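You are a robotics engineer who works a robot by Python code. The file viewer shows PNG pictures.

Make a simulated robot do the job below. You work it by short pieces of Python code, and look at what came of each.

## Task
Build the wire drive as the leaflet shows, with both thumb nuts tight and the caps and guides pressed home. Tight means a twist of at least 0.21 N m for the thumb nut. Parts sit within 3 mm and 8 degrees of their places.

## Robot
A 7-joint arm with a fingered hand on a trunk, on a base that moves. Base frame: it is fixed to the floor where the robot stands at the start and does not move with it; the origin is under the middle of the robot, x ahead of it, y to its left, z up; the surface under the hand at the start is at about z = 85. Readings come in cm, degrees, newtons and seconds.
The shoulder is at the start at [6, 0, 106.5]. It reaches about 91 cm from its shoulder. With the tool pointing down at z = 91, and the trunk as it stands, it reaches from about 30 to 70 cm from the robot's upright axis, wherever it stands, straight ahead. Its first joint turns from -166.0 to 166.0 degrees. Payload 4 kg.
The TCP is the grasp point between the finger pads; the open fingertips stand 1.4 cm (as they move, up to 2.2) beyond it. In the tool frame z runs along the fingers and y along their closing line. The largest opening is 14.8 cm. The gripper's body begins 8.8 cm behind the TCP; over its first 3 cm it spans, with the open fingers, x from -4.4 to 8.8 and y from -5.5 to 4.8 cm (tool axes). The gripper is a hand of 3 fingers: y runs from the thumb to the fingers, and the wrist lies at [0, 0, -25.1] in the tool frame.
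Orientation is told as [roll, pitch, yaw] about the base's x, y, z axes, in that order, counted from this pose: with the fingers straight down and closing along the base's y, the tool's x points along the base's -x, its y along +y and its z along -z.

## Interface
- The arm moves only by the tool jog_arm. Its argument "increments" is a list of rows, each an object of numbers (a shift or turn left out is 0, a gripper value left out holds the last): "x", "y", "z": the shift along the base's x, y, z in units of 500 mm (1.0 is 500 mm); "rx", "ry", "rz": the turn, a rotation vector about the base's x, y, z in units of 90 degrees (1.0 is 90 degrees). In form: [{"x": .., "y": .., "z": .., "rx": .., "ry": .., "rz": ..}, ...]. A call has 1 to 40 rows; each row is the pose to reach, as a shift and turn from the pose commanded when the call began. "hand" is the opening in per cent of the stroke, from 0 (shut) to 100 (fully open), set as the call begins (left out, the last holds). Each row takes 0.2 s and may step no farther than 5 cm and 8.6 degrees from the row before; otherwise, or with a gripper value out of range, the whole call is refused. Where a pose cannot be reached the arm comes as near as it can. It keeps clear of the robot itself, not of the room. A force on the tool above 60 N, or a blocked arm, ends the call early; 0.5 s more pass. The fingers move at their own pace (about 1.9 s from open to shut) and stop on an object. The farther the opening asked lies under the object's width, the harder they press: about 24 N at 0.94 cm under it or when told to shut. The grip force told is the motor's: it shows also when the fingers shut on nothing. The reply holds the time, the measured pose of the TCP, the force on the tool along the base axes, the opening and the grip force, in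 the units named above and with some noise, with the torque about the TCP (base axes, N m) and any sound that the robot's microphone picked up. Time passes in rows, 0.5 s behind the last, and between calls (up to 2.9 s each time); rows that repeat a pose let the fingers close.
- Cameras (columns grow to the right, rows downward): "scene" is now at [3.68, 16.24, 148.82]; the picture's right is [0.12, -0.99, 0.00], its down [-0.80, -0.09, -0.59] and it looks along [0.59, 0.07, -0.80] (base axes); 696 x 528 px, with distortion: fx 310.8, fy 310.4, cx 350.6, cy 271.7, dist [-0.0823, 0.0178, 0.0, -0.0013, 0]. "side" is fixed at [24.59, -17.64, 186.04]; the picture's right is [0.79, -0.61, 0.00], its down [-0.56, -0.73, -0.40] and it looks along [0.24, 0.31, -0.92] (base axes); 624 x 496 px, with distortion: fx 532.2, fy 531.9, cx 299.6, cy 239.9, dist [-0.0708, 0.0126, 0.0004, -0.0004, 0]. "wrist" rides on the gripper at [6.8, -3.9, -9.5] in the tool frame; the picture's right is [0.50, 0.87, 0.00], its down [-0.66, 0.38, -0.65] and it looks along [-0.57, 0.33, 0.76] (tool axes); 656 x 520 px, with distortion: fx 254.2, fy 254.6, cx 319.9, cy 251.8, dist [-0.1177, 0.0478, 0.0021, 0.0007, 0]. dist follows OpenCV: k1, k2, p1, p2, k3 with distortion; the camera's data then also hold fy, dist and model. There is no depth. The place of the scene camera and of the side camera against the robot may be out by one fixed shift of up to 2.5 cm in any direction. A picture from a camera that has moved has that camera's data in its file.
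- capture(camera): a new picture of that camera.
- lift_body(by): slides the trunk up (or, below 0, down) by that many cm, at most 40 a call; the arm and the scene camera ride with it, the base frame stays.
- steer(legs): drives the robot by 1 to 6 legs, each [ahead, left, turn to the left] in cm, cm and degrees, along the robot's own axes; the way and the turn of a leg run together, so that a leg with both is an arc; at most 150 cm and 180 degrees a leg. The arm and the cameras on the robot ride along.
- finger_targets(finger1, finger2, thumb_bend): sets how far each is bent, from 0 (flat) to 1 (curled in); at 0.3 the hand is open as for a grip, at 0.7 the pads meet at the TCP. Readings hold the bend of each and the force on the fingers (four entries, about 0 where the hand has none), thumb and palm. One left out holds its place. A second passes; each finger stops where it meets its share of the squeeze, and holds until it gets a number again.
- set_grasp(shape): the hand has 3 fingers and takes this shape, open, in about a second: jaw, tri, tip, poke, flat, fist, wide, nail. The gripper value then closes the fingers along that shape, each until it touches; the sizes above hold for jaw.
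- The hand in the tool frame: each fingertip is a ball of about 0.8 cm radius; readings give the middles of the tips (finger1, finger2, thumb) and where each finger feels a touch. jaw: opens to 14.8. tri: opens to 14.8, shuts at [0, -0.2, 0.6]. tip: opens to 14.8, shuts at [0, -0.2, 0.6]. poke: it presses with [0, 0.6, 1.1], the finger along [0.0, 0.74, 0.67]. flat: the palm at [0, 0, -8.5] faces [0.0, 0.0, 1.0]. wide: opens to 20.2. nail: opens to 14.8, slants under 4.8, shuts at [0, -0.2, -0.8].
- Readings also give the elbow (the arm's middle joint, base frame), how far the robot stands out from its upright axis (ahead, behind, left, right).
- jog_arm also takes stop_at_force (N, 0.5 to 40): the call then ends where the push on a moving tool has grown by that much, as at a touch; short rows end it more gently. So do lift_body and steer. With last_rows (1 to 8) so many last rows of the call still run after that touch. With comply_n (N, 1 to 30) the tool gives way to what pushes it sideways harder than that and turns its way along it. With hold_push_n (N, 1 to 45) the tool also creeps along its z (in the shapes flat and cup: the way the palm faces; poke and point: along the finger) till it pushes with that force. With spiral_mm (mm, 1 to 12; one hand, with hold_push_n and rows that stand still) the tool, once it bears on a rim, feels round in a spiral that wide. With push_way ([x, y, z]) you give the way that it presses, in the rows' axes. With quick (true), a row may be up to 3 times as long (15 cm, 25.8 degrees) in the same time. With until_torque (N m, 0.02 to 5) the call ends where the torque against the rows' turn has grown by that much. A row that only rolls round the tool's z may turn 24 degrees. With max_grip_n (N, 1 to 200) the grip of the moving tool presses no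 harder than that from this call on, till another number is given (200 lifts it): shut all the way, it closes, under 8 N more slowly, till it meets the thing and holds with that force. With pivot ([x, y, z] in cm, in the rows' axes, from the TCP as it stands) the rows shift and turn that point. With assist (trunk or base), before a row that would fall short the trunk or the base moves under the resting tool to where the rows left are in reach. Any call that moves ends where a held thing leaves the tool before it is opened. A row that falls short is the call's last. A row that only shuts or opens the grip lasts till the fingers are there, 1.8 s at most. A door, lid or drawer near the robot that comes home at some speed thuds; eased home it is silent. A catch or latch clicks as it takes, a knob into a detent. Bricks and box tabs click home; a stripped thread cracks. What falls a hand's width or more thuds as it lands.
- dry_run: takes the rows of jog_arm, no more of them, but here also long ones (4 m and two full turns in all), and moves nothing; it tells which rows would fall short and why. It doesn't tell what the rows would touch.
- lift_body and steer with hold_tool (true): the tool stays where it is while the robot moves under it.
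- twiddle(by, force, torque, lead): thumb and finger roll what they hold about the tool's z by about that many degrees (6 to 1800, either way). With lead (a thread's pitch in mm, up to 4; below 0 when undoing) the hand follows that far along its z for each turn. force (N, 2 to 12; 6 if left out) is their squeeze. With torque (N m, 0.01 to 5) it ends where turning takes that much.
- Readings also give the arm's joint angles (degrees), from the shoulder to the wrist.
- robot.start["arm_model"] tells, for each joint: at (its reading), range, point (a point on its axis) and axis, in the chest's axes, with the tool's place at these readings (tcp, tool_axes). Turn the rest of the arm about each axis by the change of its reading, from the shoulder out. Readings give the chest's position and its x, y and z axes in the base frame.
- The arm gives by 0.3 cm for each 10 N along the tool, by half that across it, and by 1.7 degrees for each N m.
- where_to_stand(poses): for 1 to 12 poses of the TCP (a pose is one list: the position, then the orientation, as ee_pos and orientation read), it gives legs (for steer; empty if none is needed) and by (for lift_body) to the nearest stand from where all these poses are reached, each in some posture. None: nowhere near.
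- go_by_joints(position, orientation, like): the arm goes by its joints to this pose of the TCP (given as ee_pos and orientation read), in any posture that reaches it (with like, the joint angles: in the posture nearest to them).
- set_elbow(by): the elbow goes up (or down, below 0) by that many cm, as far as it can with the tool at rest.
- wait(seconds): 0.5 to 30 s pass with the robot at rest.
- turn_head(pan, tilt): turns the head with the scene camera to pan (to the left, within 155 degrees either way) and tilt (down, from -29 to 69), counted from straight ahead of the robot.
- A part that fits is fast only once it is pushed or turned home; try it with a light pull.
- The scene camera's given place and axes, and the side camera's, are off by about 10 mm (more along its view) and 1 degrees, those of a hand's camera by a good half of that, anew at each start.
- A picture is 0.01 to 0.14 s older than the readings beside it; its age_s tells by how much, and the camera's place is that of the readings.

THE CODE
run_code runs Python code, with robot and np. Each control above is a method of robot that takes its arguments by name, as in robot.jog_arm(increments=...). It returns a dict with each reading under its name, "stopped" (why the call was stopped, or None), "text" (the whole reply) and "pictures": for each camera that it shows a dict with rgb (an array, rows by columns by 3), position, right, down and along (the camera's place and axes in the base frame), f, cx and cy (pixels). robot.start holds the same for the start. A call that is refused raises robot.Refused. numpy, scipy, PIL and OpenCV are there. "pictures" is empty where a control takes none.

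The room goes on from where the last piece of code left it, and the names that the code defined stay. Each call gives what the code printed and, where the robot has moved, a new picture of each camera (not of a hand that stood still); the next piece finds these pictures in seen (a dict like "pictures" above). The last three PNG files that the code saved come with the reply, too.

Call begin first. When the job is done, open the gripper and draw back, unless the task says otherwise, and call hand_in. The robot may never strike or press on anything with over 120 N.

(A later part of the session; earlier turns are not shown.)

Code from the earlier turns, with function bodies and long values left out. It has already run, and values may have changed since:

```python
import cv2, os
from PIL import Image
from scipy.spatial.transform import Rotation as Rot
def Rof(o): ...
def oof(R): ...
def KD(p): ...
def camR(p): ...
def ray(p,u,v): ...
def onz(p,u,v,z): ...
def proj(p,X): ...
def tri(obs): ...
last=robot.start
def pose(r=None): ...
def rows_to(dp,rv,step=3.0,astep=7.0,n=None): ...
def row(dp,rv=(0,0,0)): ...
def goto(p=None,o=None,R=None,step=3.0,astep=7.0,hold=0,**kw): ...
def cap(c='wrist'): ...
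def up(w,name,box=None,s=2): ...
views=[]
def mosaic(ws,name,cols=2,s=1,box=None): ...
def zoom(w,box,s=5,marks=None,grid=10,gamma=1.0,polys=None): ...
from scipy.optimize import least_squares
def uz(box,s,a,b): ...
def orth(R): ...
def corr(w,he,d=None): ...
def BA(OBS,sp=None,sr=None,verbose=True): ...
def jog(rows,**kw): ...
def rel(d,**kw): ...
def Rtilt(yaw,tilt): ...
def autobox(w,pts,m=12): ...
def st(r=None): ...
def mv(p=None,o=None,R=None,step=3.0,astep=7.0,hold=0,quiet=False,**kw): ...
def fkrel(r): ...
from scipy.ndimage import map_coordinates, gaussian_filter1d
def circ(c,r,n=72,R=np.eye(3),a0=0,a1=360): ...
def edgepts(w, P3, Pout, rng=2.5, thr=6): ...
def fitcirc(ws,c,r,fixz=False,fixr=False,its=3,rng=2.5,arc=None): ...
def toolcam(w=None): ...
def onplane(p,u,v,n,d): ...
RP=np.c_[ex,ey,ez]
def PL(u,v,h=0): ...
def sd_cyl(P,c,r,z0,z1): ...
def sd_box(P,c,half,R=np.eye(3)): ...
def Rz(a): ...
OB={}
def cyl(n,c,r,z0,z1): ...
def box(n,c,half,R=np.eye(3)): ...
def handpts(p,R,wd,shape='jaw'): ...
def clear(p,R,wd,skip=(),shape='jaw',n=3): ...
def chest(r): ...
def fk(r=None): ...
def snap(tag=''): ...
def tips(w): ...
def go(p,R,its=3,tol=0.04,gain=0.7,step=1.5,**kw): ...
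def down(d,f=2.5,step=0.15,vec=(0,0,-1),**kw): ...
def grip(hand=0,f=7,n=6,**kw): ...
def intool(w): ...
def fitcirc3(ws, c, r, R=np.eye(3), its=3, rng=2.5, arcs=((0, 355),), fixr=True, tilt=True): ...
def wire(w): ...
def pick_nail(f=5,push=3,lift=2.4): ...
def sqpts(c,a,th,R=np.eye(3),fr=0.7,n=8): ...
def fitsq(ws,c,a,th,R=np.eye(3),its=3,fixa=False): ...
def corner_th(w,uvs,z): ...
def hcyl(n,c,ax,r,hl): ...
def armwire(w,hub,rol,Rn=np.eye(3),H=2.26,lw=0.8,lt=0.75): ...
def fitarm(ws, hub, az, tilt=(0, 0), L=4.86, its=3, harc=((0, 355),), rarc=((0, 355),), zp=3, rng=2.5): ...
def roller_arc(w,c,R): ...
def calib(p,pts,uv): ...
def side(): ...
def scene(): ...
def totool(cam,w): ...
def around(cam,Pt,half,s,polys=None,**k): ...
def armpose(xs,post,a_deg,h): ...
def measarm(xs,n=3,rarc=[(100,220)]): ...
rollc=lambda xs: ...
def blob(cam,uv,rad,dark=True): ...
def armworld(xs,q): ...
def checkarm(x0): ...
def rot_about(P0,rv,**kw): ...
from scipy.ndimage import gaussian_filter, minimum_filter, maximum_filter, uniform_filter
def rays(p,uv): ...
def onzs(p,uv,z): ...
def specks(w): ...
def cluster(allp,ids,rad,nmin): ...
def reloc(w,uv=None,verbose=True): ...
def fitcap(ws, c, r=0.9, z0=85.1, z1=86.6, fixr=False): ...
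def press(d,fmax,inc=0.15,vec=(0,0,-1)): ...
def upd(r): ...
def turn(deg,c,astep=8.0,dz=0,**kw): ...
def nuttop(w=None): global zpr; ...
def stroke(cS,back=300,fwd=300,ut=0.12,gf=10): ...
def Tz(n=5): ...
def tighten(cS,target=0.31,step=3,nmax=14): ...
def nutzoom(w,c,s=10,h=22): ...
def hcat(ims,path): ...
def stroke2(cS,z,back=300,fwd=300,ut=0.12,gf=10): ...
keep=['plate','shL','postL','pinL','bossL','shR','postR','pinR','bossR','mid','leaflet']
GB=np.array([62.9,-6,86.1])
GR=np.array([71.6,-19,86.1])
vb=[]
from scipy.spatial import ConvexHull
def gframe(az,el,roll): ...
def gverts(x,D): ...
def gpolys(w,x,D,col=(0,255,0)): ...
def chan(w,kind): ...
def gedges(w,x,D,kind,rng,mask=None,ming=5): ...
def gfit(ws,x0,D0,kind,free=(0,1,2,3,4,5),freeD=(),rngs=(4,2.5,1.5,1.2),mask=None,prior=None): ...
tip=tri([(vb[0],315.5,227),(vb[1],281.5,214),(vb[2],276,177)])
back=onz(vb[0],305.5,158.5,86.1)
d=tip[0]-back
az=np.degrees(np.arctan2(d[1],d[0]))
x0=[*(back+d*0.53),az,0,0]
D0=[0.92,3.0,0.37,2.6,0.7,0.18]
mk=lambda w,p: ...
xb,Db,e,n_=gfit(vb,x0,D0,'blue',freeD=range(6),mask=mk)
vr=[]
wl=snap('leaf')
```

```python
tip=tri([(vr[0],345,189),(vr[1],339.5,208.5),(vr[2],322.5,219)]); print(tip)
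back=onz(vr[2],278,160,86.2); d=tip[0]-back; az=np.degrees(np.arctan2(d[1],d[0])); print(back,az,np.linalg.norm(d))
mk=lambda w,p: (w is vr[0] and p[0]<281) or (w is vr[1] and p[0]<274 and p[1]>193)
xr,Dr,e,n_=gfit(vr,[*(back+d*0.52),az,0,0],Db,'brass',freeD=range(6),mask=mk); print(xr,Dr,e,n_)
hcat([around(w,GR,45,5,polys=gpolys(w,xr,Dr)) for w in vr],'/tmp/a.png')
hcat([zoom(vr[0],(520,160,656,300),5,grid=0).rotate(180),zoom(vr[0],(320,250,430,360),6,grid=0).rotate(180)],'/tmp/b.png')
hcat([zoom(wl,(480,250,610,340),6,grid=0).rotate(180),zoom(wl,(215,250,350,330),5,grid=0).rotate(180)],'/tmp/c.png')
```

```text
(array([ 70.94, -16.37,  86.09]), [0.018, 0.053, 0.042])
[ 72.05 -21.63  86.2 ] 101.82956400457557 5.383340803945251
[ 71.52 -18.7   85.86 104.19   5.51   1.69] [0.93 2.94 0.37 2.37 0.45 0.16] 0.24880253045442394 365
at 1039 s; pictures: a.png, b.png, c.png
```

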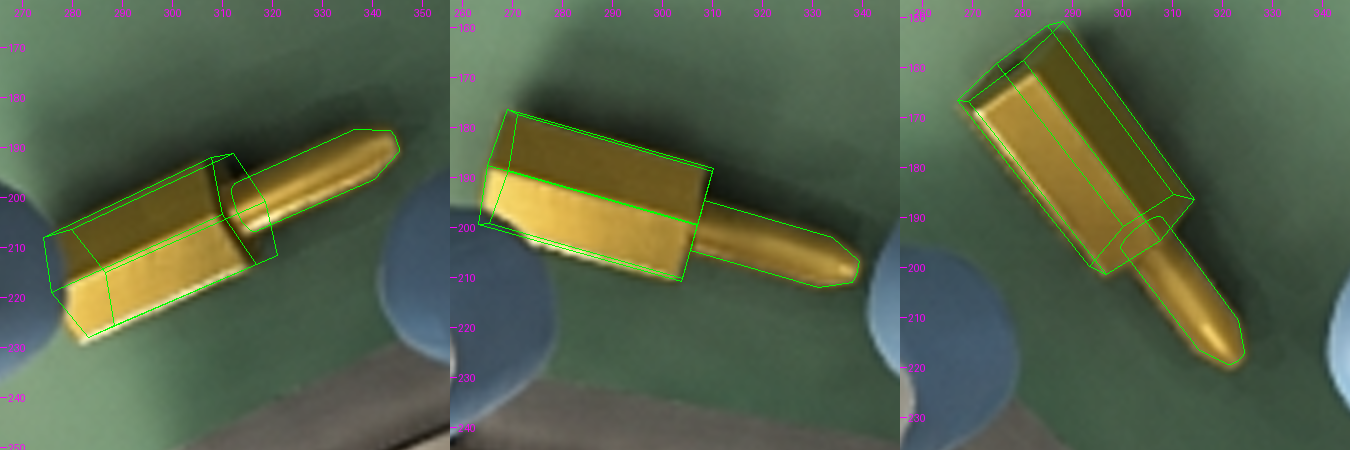

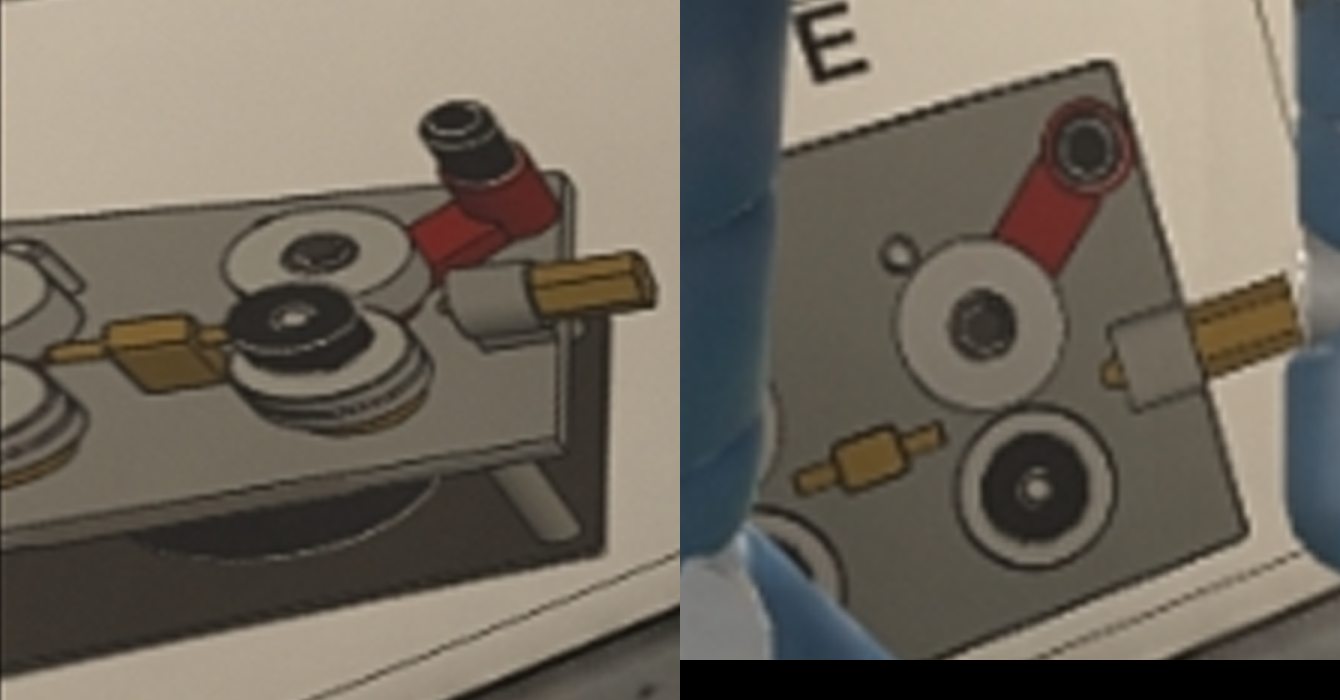

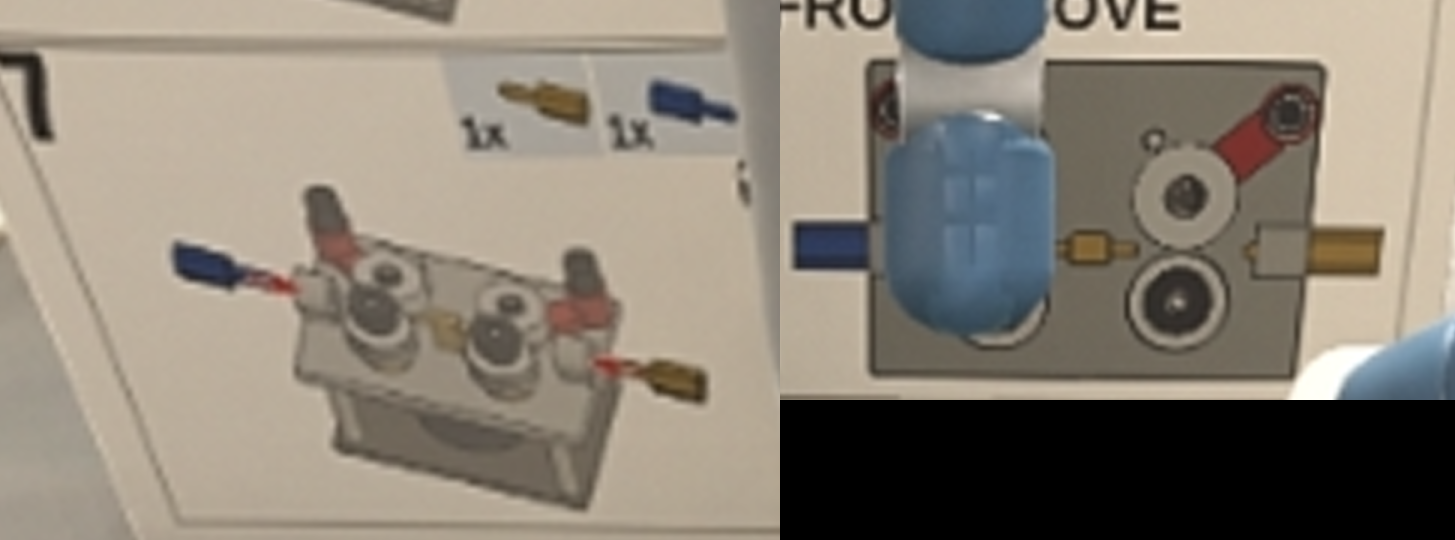

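```python
HR=PL(2.03,-8.3,1.58); HL=PL(2.03,8.3,1.58)
vR=[]
mv([62,-22,99],o=[0,0,30],step=2,quiet=True)
p1=PL(2.03,-14.5,2.0); p2=PL(-1.5,-14,1.5)
print(clear(p1,Rof([0,0,35]),5),clear(p2,Rof([0,0,20]),5))
mv(p1+[0,0,6],o=[0,0,35],step=2,hand=45,quiet=True)
mv(p1,step=1.5,hold=1); vR.append(snap('bossR'))
mv(PL(4.5,-14.0,1.0),o=[0,0,38],step=1.5,hold=1); vR.append(snap('bossR'))
mv(PL(0,-16.0,1.0),o=[0,0,38],step=1.5,hold=1); vR.append(snap('bossR'))
RB=np.c_[RP[:,0],RP[:,2],-RP[:,1]]
def bpolys(w,c,R0=1.1,r0=0.4): return [proj(w,circ(c,R0,R=RB)),proj(w,circ(c,r0,R=RB))]
hcat([around(w,HR,30,7.4,polys=bpolys(w,HR)) for w in vR],'/tmp/a.png')
```

```text
[(1.7, 'capR'), (2.49, 'ped'), (2.53, 'bossR')] [(1.97, 'bossR'), (2.44, 'ped'), (3.13, 'plate')]
t 1043.6 pos [51.5, -21.35, 92.89] ori [0.0, -0.1, 34.2] F [0.3, -0.3, 0.8] T [0.01, 0.0, 0.01] w 6.53 gf 0.1 q7 -146.2 elb 135.5 stop None []
t 1044.9 pos [53.65, -20.01, 91.87] ori [0.1, 0.0, 37.4] F [0.3, 0.2, 0.7] T [-0.01, -0.02, -0.02] w 6.53 gf 0.1 q7 -145.4 elb 134.83 stop None []
t 1046.8 pos [49.88, -23.24, 91.97] ori [0.1, -0.1, 37.4] F [0.0, -0.4, -0.3] T [0.0, 0.04, -0.01] w 6.53 gf 0.1 q7 -152.2 elb 135.49 stop None []
at 1047 s; pictures: scene, wrist, side, a.png
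```

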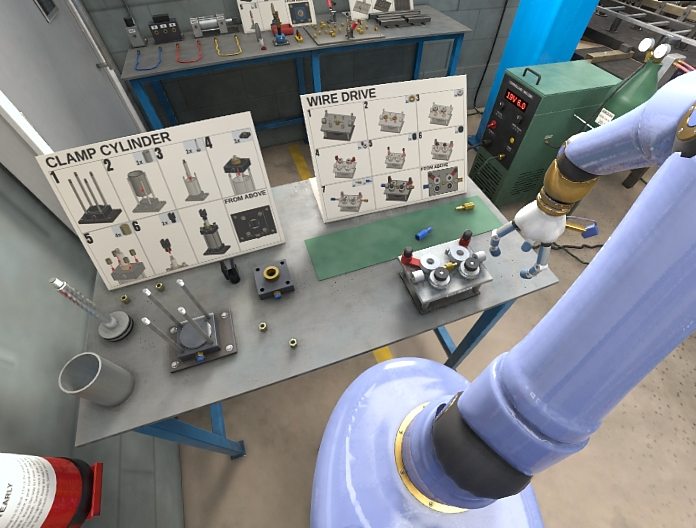

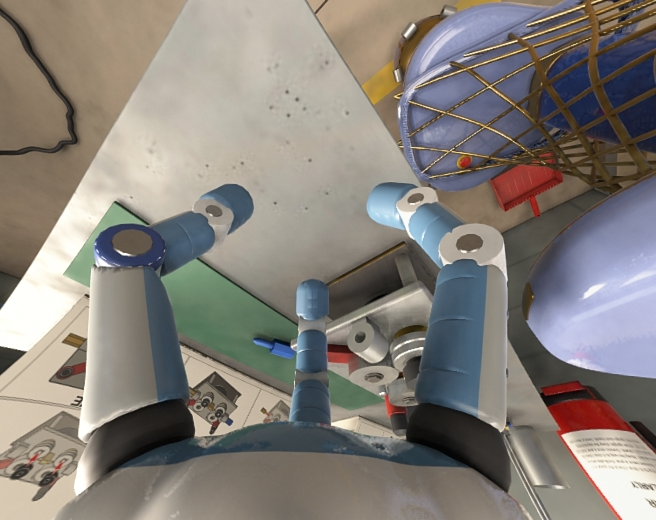

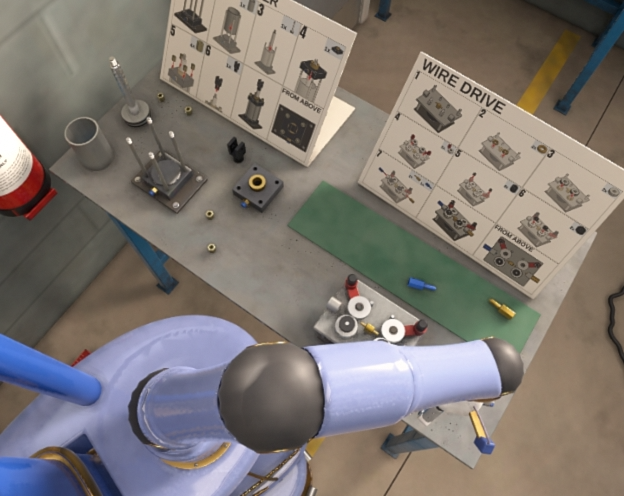

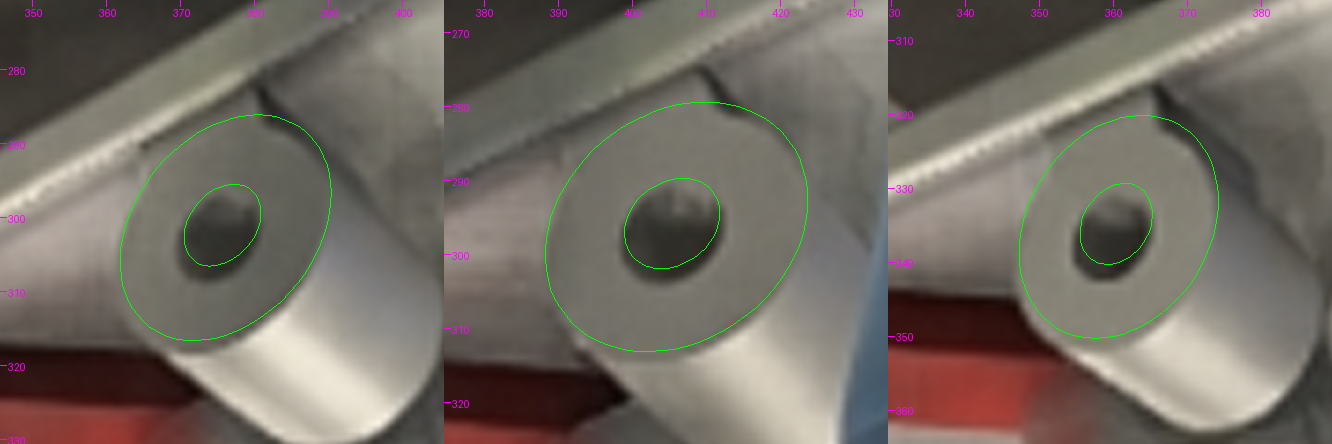

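```python
rel([0,0,10],step=2,quiet=True)
mv([47,-8,103],o=[0,0,-20],step=2.5,quiet=True); vtop=[snap('top')]
mv(PL(2,14.5,11),o=[0,0,-65],step=2.5,quiet=True)
vL=[]
poses=[(PL(0,15.5,1.0),-65),(PL(2.03,14.5,1.5),-70),(PL(3,14.5,1.5),-135),(PL(4.5,15.5,1.0),-138)]
for p,y in poses: print(clear(p,Rof([0,0,y]),6.6))
for y in range(-140,-60,10): print(y,clear(PL(2.03,14.8,1.5),Rof([0,0,y]),6.6,n=1))
```

```text
[(1.94, 'bossL'), (2.23, 'ped'), (2.9, 'plate')]
[(1.19, 'capL'), (1.44, 'ped'), (1.64, 'bossL')]
[(0.92, 'bossL'), (1.38, 'ped'), (2.04, 'plate')]
[(1.66, 'bossL'), (2.07, 'ped'), (2.73, 'plate')]
-140 [(1.81, 'ped')]
-130 [(1.29, 'bossL')]
-120 [(0.56, 'bossL')]
-110 [(0.15, 'bossL')]
-100 [(0.11, 'bossL')]
-90 [(0.38, 'bossL')]
-80 [(1.03, 'bossL')]
-70 [(1.43, 'capL')]
at 1053 s; pictures: scene, wrist, side
```

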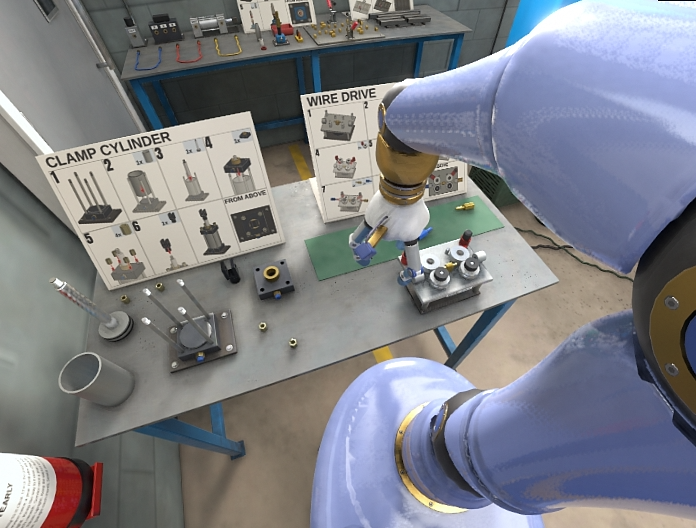

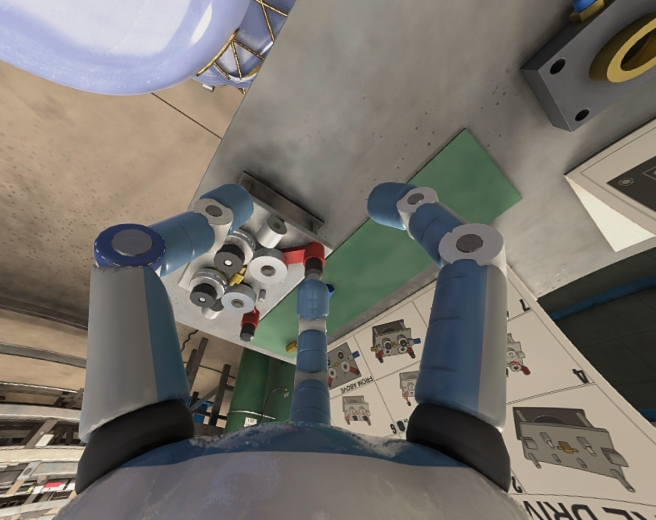

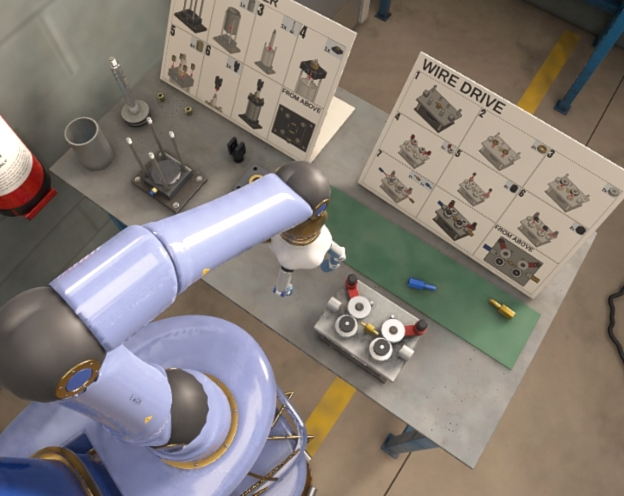

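```python
mv(PL(0.5,16,5),o=[0,0,-65],step=2,quiet=True)
mv(PL(0.5,16,1.2),step=1.5,hold=1); vL.append(snap('bossL'))
mv(PL(2.5,17,1.5),step=1.5,quiet=True)
mv(PL(3,17,1.5),o=[0,0,-138],step=1.5,quiet=True)
mv(PL(4,15.7,1.2),step=1.5,hold=1); vL.append(snap('bossL'))
mv(PL(2,15.5,3.5),step=1.5,hold=1); vL.append(snap('bossL'))
hcat([around(w,HL,30,7.4,polys=bpolys(w,HL)) for w in vL],'/tmp/a.png')
def goodviews(H,sgn,i0=0):
    out=[]
    for w in views[i0:]:
        if 'tp' not in w: continue
        d=w['position']-H; L=np.linalg.norm(d)
        if sgn*(d@RP[:,1])/L>0.25 and L<20:
            u,v=proj(w,H)
            if 20<u<636 and 20<v<420: out.append((w['i'],round(L,1),round(sgn*(d@RP[:,1])/L,2),int(u),int(v)))
    return out
print(goodviews(HR,-1)[-25:]); print(goodviews(HL,1)[-25:])
```

```text
t 1055.7 pos [41.02, 7.63, 92.15] ori [-0.2, -0.2, -65.6] F [0.5, -0.7, -0.5] T [0.0, 0.03, -0.02] w 6.54 gf 0.0 q7 -7.2 elb 139.22 stop None []
t 1060.4 pos [44.57, 8.38, 92.13] ori [-0.3, -0.3, -138.3] F [0.4, -0.6, 0.7] T [-0.02, -0.03, 0.0] w 6.54 gf 0.1 q7 70.3 elb 138.82 stop None []
t 1061.9 pos [42.77, 7.68, 94.51] ori [-0.1, -0.1, -138.6] F [-0.3, -0.4, -0.4] T [0.0, -0.03, -0.01] w 6.54 gf 0.0 q7 63.8 elb 139.35 stop None []
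[(138, np.float64(17.1), np.float64(0.71), 375, 300), (139, np.float64(15.5), np.float64(0.77), 405, 295), (140, np.float64(18.6), np.float64(0.75), 360, 334)]
[(54, np.float64(16.2), np.float64(0.44), 243, 147), (55, np.float64(16.3), np.float64(0.44), 242, 146), (56, np.float64(16.2), np.float64(0.44), 243, 147), (57, np.float64(16.2), np.float64(0.44), 243, 147), (58, np.float64(16.2), np.float64(0.44), 243, 147), (59, np.float64(16.2), np.float64(0.44), 243, 147), (60, np.float64(15.9), np.float64(0.46), 246, 146), (61, np.float64(15.7), np.float64(0.46), 245, 145), (62, np.float64(15.9), np.float64(0.46), 246, 146), (63, np.float64(14.7), np.float64(0.5), 236, 157), (64, np.float64(12.9), np.float64(0.56), 223, 174), (65, np.float64(19.4), np.float64(0.38), 263, 125), (80, np.float64(19.0), np.float64(0.8), 34, 225), (81, np.float64(18.9), np.float64(0.94), 99, 349), (82, np.float64(19.1), np.float64(0.94), 97, 352), (83, np.float64(15.5), np.float64(0.43), 238, 156), (84, np.float64(15.0), np.float64(0.44), 237, 161), (85, np.float64(14.0), np.float64(0.46), 228, 165), (86, np.float64(16.7), np.float64(0.39), 243, 146), (87, np.float64(15.6), np.float64(0.41), 234, 149), (88, np.float64(17.7), np.float64(0.36), 249, 141), (111, np.float64(12.8), np.float64(0.26), 341, 131), (142, np.float64(18.7), np.float64(0.78), 264, 330), (143, np.float64(18.3), np.float64(0.76), 352, 330), (144, np.float64(18.9), np.float64(0.73), 371, 292)]
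at 1062 s; pictures: scene, wrist, side, a.png
```

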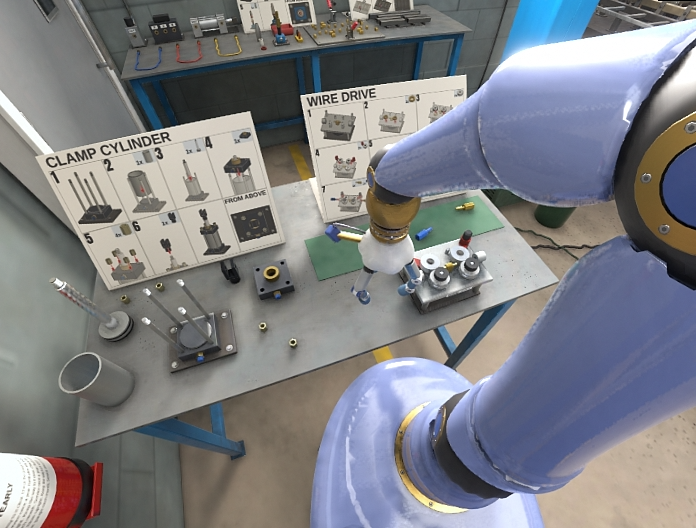

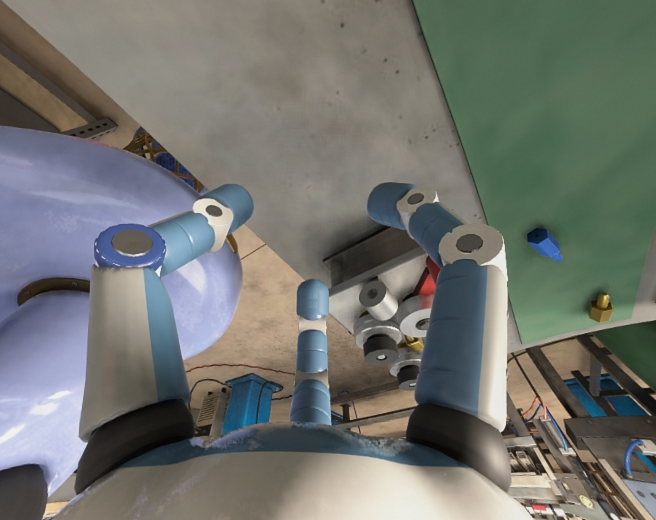

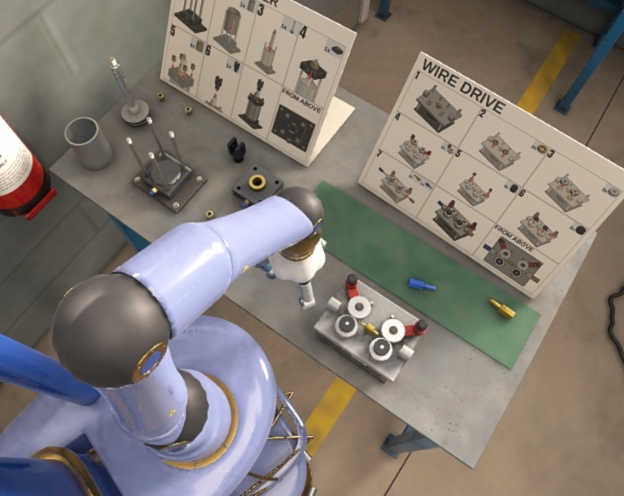

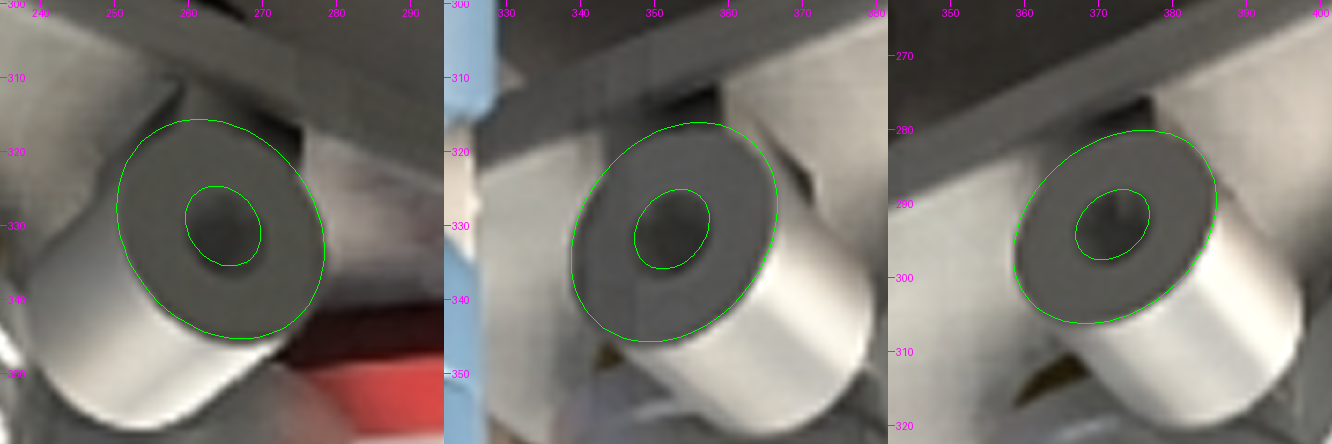

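```python
toPL=lambda P:(np.array(P)-PL(0,0,0))@RP
def fitboss(ws,c,its=3,rng=2.5,r0=0.4,R0=1.1):
    x=np.array([*c,r0,R0],float)
    crv=lambda x,k,s=1:circ(x[:3],x[3+k]*s,R=RB,a0=[0,20][k],a1=[355,160][k],n=[40,28][k])
    for it in range(its):
        E=[(w,k,*edgepts(w,crv(x,k),crv(x,k,1.1),rng if it==0 else 1.5)) for w in ws for k in (0,1)]
        res=lambda y:np.concatenate([((proj(w,crv(y,k))-p)*n).sum(1)[ok] for w,k,p,n,ok,g in E])
        s=least_squares(res,x,loss='cauchy',f_scale=0.3); x=s.x
    return x,float(np.median(np.abs(s.fun))),len(s.fun)
print(circ(HL,1,R=RB,a0=90,a1=90,n=1)-HL)
wsL=vL+[views[i] for i in (64,85,111)]
xL,e,n_=fitboss(wsL,HL+[0,0,0.06]); print(xL,toPL(xL[:3]),e,n_)
x2,e,n_=fitboss(vL,HL+[0,0,0.06]); print(x2,toPL(x2[:3]),e,n_)
cand=[w for w in views[110:137] if 'tp' in w and ((w['position']-HR)@-RP[:,1])>1.5 and 20<proj(w,HR)[1]<200 and np.linalg.norm(w['position']-HR)<18]
print([w['i'] for w in cand])
wsR=vR+cand[-4::2]
xR,e,n_=fitboss(wsR,HR+[0,0,0.1]); print(xR,toPL(xR[:3]),e,n_)
x2,e,n_=fitboss(vR,HR+[0,0,0.1]); print(x2,toPL(x2[:3]),e,n_)
hcat([around(w,xL[:3],22,5,polys=bpolys(w,xL[:3],xL[4],xL[3])) for w in wsL],'/tmp/a.png')
hcat([around(w,xR[:3],22,6,polys=bpolys(w,xR[:3],xR[4],xR[3])) for w in wsR],'/tmp/b.png')
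```

```text
[[0. 0. 1.]]
[44.94  0.9  92.85  0.42  1.09] [2.06 8.45 1.73] 0.2107305141592422 401
[44.95  0.83 92.81  0.42  1.09] [2.04 8.38 1.69] 0.10402340970284013 199
[121, 122, 123, 124, 125, 126, 127, 128, 129]
[ 49.76 -15.26  92.9    0.42   1.09] [ 2.04 -8.42  1.78] 0.22550121793625066 321
[ 49.76 -15.28  92.91   0.42   1.09] [ 2.03 -8.44  1.79] 0.10939289653024895 194
at 1062 s; pictures: a.png, b.png
```

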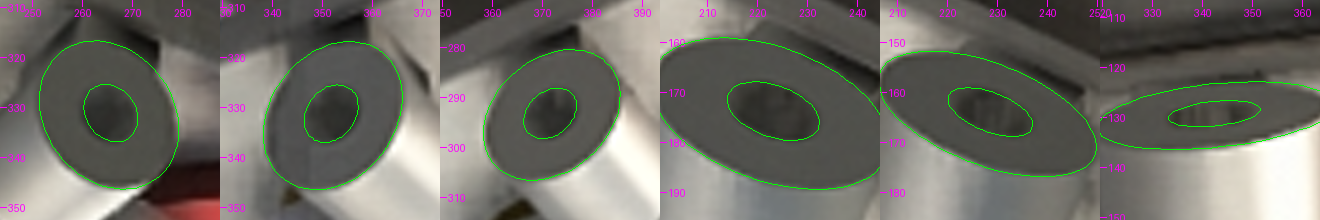

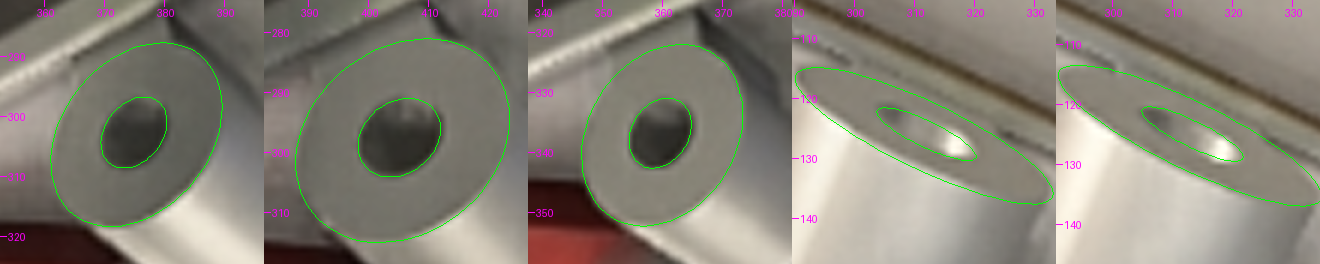

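```python
HL=PL(2.05,8.43,1.73); HR=PL(2.04,-8.43,1.77)
hcyl('bossL',PL(2.05,7.43,1.74),RP[:,1],1.1,1.0); hcyl('bossR',PL(2.04,-7.43,1.76),RP[:,1],1.1,1.0)
R=Rof([0,0,-103.35]); p=PL(2.05,8.3,0); 
print(clear([p[0],p[1],95.5],R,0,skip=('bossL',)))
mv(PL(2,15,7),R=R,step=1.5,quiet=True)
grip(0,5,n=6)
go([p[0],p[1],96.3],R,its=2)
def touch(d,f=2.0,step=0.04):
    r=down(d,f=f,step=step); F=Tz(3)[1]; z=fk()[0][2]; print('z',z,'F',F,'tips',last['fingertips']); return z,F
zb,Fb=touch(1.3)
rel([0,0,5],step=1,quiet=True)
pm=np.array([60.5,3.5])
print(clear([*pm,86.8],R,0))
mv([*pm,101],step=2.5,quiet=True)
go([*pm,87.5],R,its=2)
zm,Fm=touch(1.2)
rel([0,0,3],step=1,quiet=True)
print('boss top above mat',zb-zm)
```

```text
[(1.34, 'nutL'), (1.61, 'prsL'), (1.88, 'shL')]
t 1067.1 pos [42.86, 7.21, 98.08] ori [-0.1, -0.1, -103.9] F [-0.6, 0.3, -0.2] T [0.0, -0.03, -0.03] w 0.02 gf 4.8 q7 24.4 elb 139.57 stop None ['mean force: [0.07, 0.02, -0.15]']
ff [0.0, 0.1, 0.0, 0.0, 0.0, 0.0] tips [[0.51, 0.37, 0.71], [-0.64, 0.37, 0.59], [-0.01, -0.62, 0.66]] bend [0.7, 0.7, 0.7]
go: 2 at [44.98  0.76 96.3 ] err [-0.  0. -0.] ori [  -0.08    0.04 -103.33] F [-0.05, 0.07, -0.19] w 0.02 q7 14.9 None
TRUNK moved [-49.1, 9.9] 105.60258488848393
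down: stopped in row 28: the force on the tool changed by as much as was asked; the commanded pose now lies on the row's line, as far along as the tool got | at [45.    0.68 95.37] ori [  -0.05    0.05 -103.37] F [-0.11, -0.2, 1.21] T [0.01, 0.02, -0.03] ff [0.0, 0.1, 0.0, 0.1, 0.1, 0.1] w 0.02
t 1077.3 pos [44.94, 0.69, 95.37] ori [-0.1, 0.0, -103.4] F [-0.5, 0.3, 1.0] T [-0.01, -0.01, -0.02] w 0.02 gf 5.0 q7 15.5 elb 139.23 stop stopped in row 28: the force on the tool changed by as much as was asked; the commanded pose now lies on the row's line, as far along as the tool got ["stopped in row 28: the force on the tool changed by as much as was asked; the commanded pose now lies on the row's line, as far along as the tool got"]
z 95.36870755575804 F [-0.05 -0.1   0.83] tips [[0.51, 0.37, 0.71], [-0.64, 0.37, 0.59], [-0.01, -0.62, 0.66]]
[(2.72, 'ped'), (3.42, 'plate'), (4.09, 'capL')]
go: 2 at [60.4   3.46 87.48] err [-0.1  -0.04 -0.02] ori [   0.22    0.09 -103.37] F [-0.36, 0.06, -0.14] w 0.02 q7 31.9 None
TRUNK moved [-49.2, 9.8] 105.60516054087019
down: stopped in row 18: the force on the tool changed by as much as was asked; the commanded pose now lies on the row's line, as far along as the tool got | at [60.44  3.53 86.91] ori [   0.31    0.11 -103.35] F [0.16, 0.2, 1.16] T [-0.03, -0.03, -0.01] ff [0.0, 0.0, 0.0, 0.0, 0.0, 0.0] w 0.02
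t 1091.6 pos [60.5, 3.57, 86.88] ori [0.3, 0.2, -103.3] F [-0.8, -0.7, 0.4] T [-0.01, -0.03, -0.01] w 0.02 gf 4.7 q7 32.2 elb 131.58 stop stopped in row 18: the force on the tool changed by as much as was asked; the commanded pose now lies on the row's line, as far along as the tool got ["stopped in row 18: the force on the tool changed by as much as was asked; the commanded pose now lies on the row's line, as far along as the tool got"]
z 86.91117777514069 F [ 0.53 -0.37  1.01] tips [[0.51, 0.37, 0.71], [-0.64, 0.37, 0.59], [-0.01, -0.62, 0.66]]
boss top above mat 8.45752978061735
at 1095 s; pictures: scene, wrist, side
```

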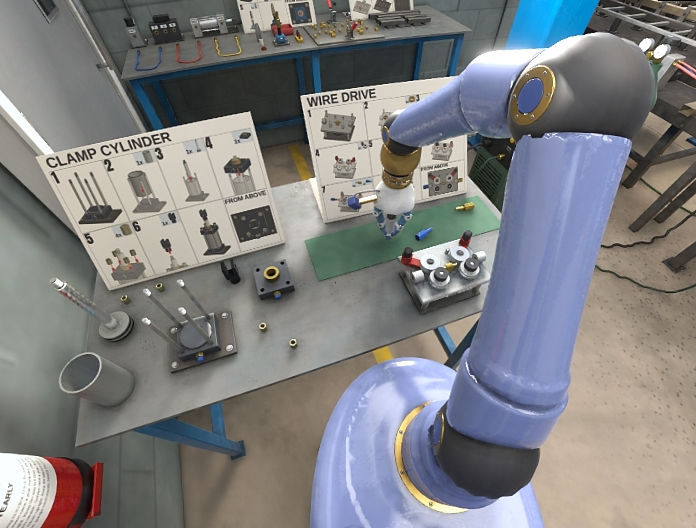

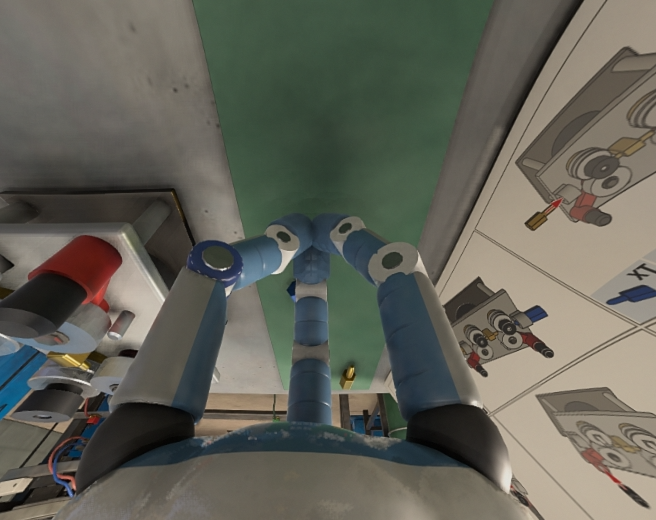

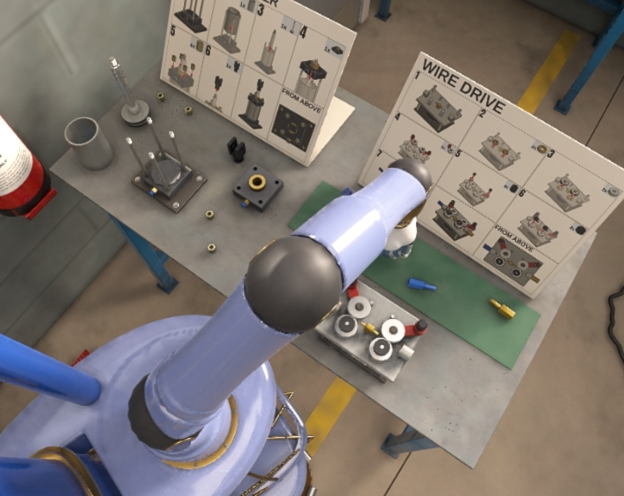

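```python
DG=np.array([0.9,2.7,0.36,2.55,0.55,0.13])
xb2,_,e,n_=gfit(vb,[*xb[:2],86.2,xb[3],0,0],DG,'blue',free=(0,1,2,3),mask=lambda w,p: w is vb[2] and p[0]>340); print(xb2,e)
def gdir(x): return gframe(*x[3:6])[:,0]
pb=xb2[:3]-1.55*gdir(xb2); R=Rof([0,0,xb2[3]-90]); print(pb,clear([pb[0],pb[1],86.9],R,3.6))
mv([pb[0],pb[1],91],R=R,step=1.5,hand=25,quiet=True)
go([pb[0],pb[1],89.3],R,its=2)
w=snap('b'); 
def fmask(w,p):
    # true where a finger hides pixel p
    wd=w['r']['grip_width']; Pn,rad=handpts(w['tp'],w['tR'],wd,'jaw'); Pn=Pn[:-2]; rad=rad[:-2]
    key='_fm'
    if key not in w: w[key]=(proj(w,Pn),254*(rad+0.05)/((Pn-w['position'])@w['along']))
    q,rr=w[key]; return bool((np.linalg.norm(q-p,axis=1)<rr+1.5).any())
x,_,e,n_=gfit([w],xb2,DG,'blue',free=(0,1,3),mask=fmask); print(x,e,n_)
hcat([around(w,x[:3],60,7,polys=gpolys(w,x,DG))],'/tmp/a.png')
```

```text
[ 62.72  -6.35  86.32 -54.25   0.     0.  ] 0.42948954979757414
[61.82 -5.09 86.32] [(2.33, 'ped'), (2.97, 'plate'), (3.56, 'capR')]
go: 2 at [61.84 -5.11 89.25] err [ 0.02 -0.02 -0.05] ori [   0.14    0.02 -144.43] F [-0.23, 0.33, -0.18] w 3.67 q7 55.5 None
[ 62.83  -6.4   86.32 -54.98   0.     0.  ] 0.3133762585098928 97
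at 1100 s; pictures: scene, wrist, side, a.png
```

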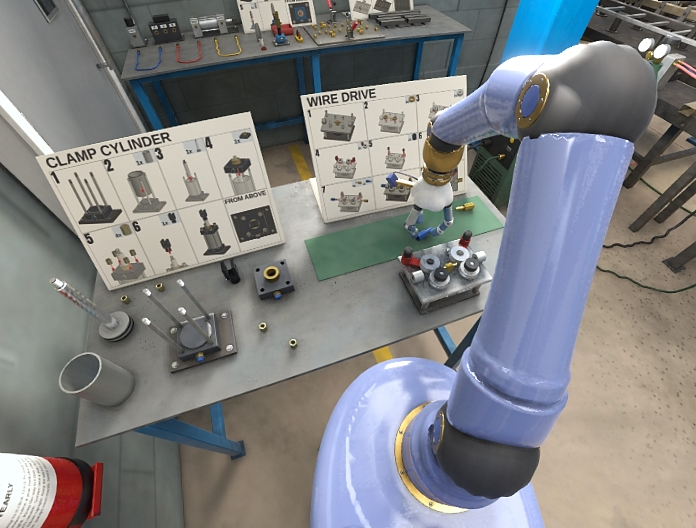

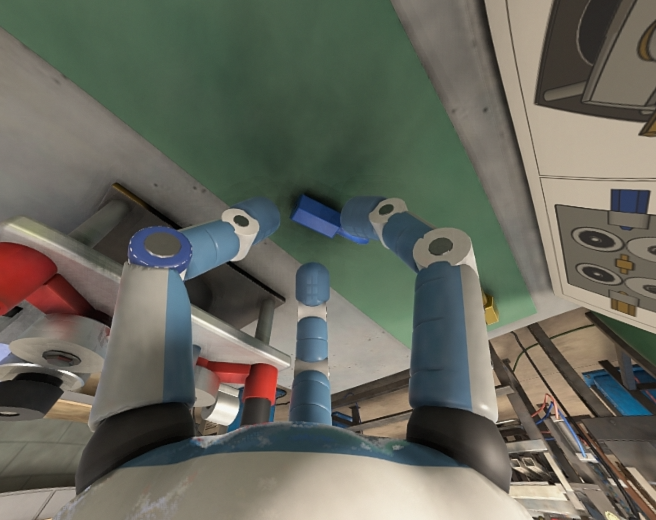

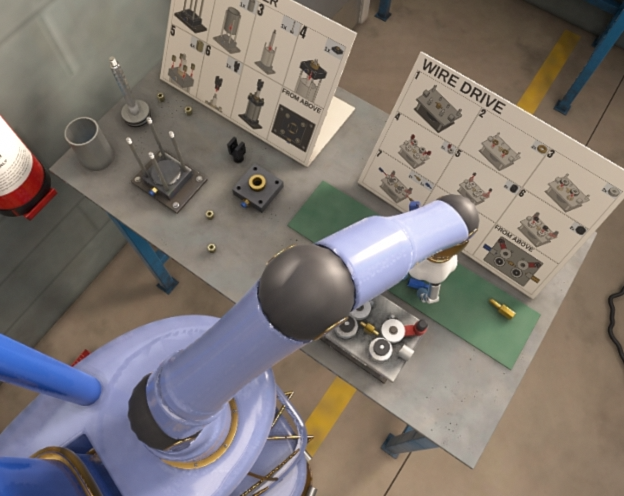

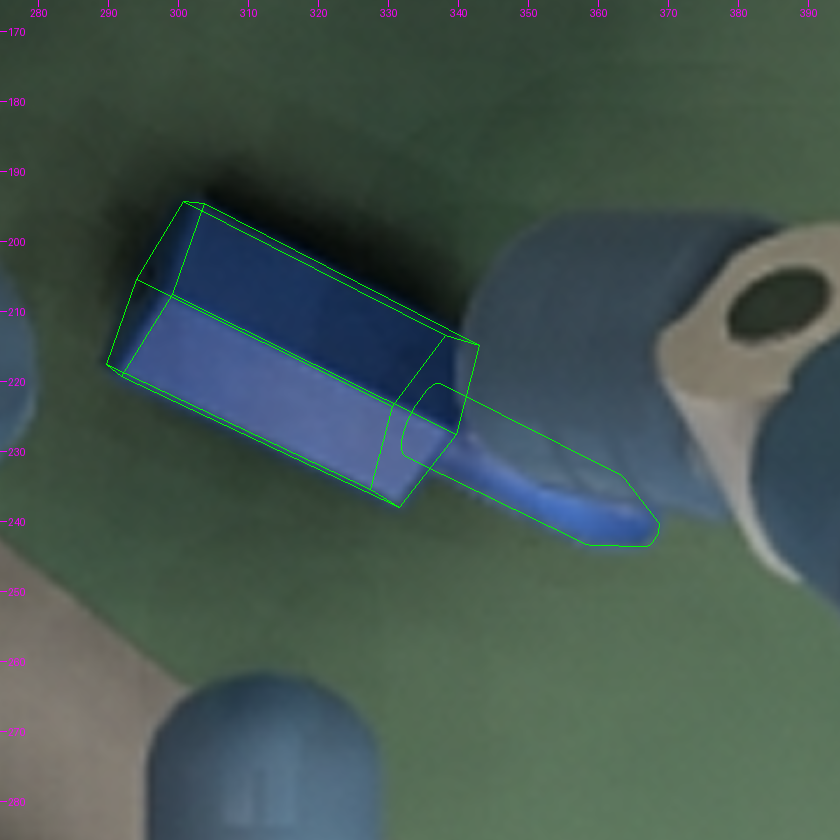

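```python
R=Rof([0,0,-144.5])
go([61.87,-5.11,87.4],R,its=2,step=0.5)
r=down(1.0,f=2.5,step=0.05)
w0=snap('b'); q=intool(w0)
x,_,e,n_=gfit([w0],xb2,DG,'blue',free=(0,1,2,3),mask=fmask); print(x,e,n_)
x,_,e,n_=gfit([w0],xb2,DG,'blue',free=(0,1,3),mask=fmask); print(x,e,n_)
def gintool(w,x):
    c=(x[:3]-w['tp'])@w['tR']; Rg=w['tR'].T@gframe(*x[3:6]); return c,Rg
print(gintool(w0,x))
hcat([around(w0,x[:3],70,7,polys=gpolys(w0,x,DG))],'/tmp/a.png')
```

```text
go: 2 at [61.78 -5.04 87.34] err [-0.09  0.07 -0.06] ori [   0.04   -0.03 -144.84] F [-0.27, 0.06, -0.04] w 3.67 q7 56.2 None
down: stopped in row 15: the force on the tool changed by as much as was asked; the commanded pose now lies on the row's line, as far along as the tool got | at [61.88 -5.16 86.8 ] ori [  -0.07    0.05 -144.53] F [0.0, -0.21, 0.69] T [-0.04, 0.0, -0.02] ff [0.4, 0.1, 0.0, 0.0, 0.1, 0.0] w 3.81
t 1107.8 pos [61.87, -5.22, 86.83] ori [-0.1, 0.0, -144.5] F [-0.2, -0.8, 1.3] T [-0.07, 0.0, 0.02] w 3.72 gf 0.0 q7 55.6 elb 131.29 stop stopped in row 15: the force on the tool changed by as much as was asked; the commanded pose now lies on the row's line, as far along as the tool got ['touch: [-, [-2.19, 1.28, 1.46], -]', "stopped in row 15: the force on the tool changed by as much as was asked; the commanded pose now lies on the row's line, as far along as the tool got"]
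[ 62.85  -6.17  86.46 -54.35   0.     0.  ] 0.20021230461540035 148
[ 62.82  -6.29  86.32 -54.34   0.     0.  ] 0.20645020009656861 149
(array([0.1 , 1.46, 0.49]), array([[ 0.,  1.,  0.],
       [ 1., -0., -0.],
       [-0.,  0., -1.]]))
at 1109 s; pictures: scene, wrist, side, a.png
```

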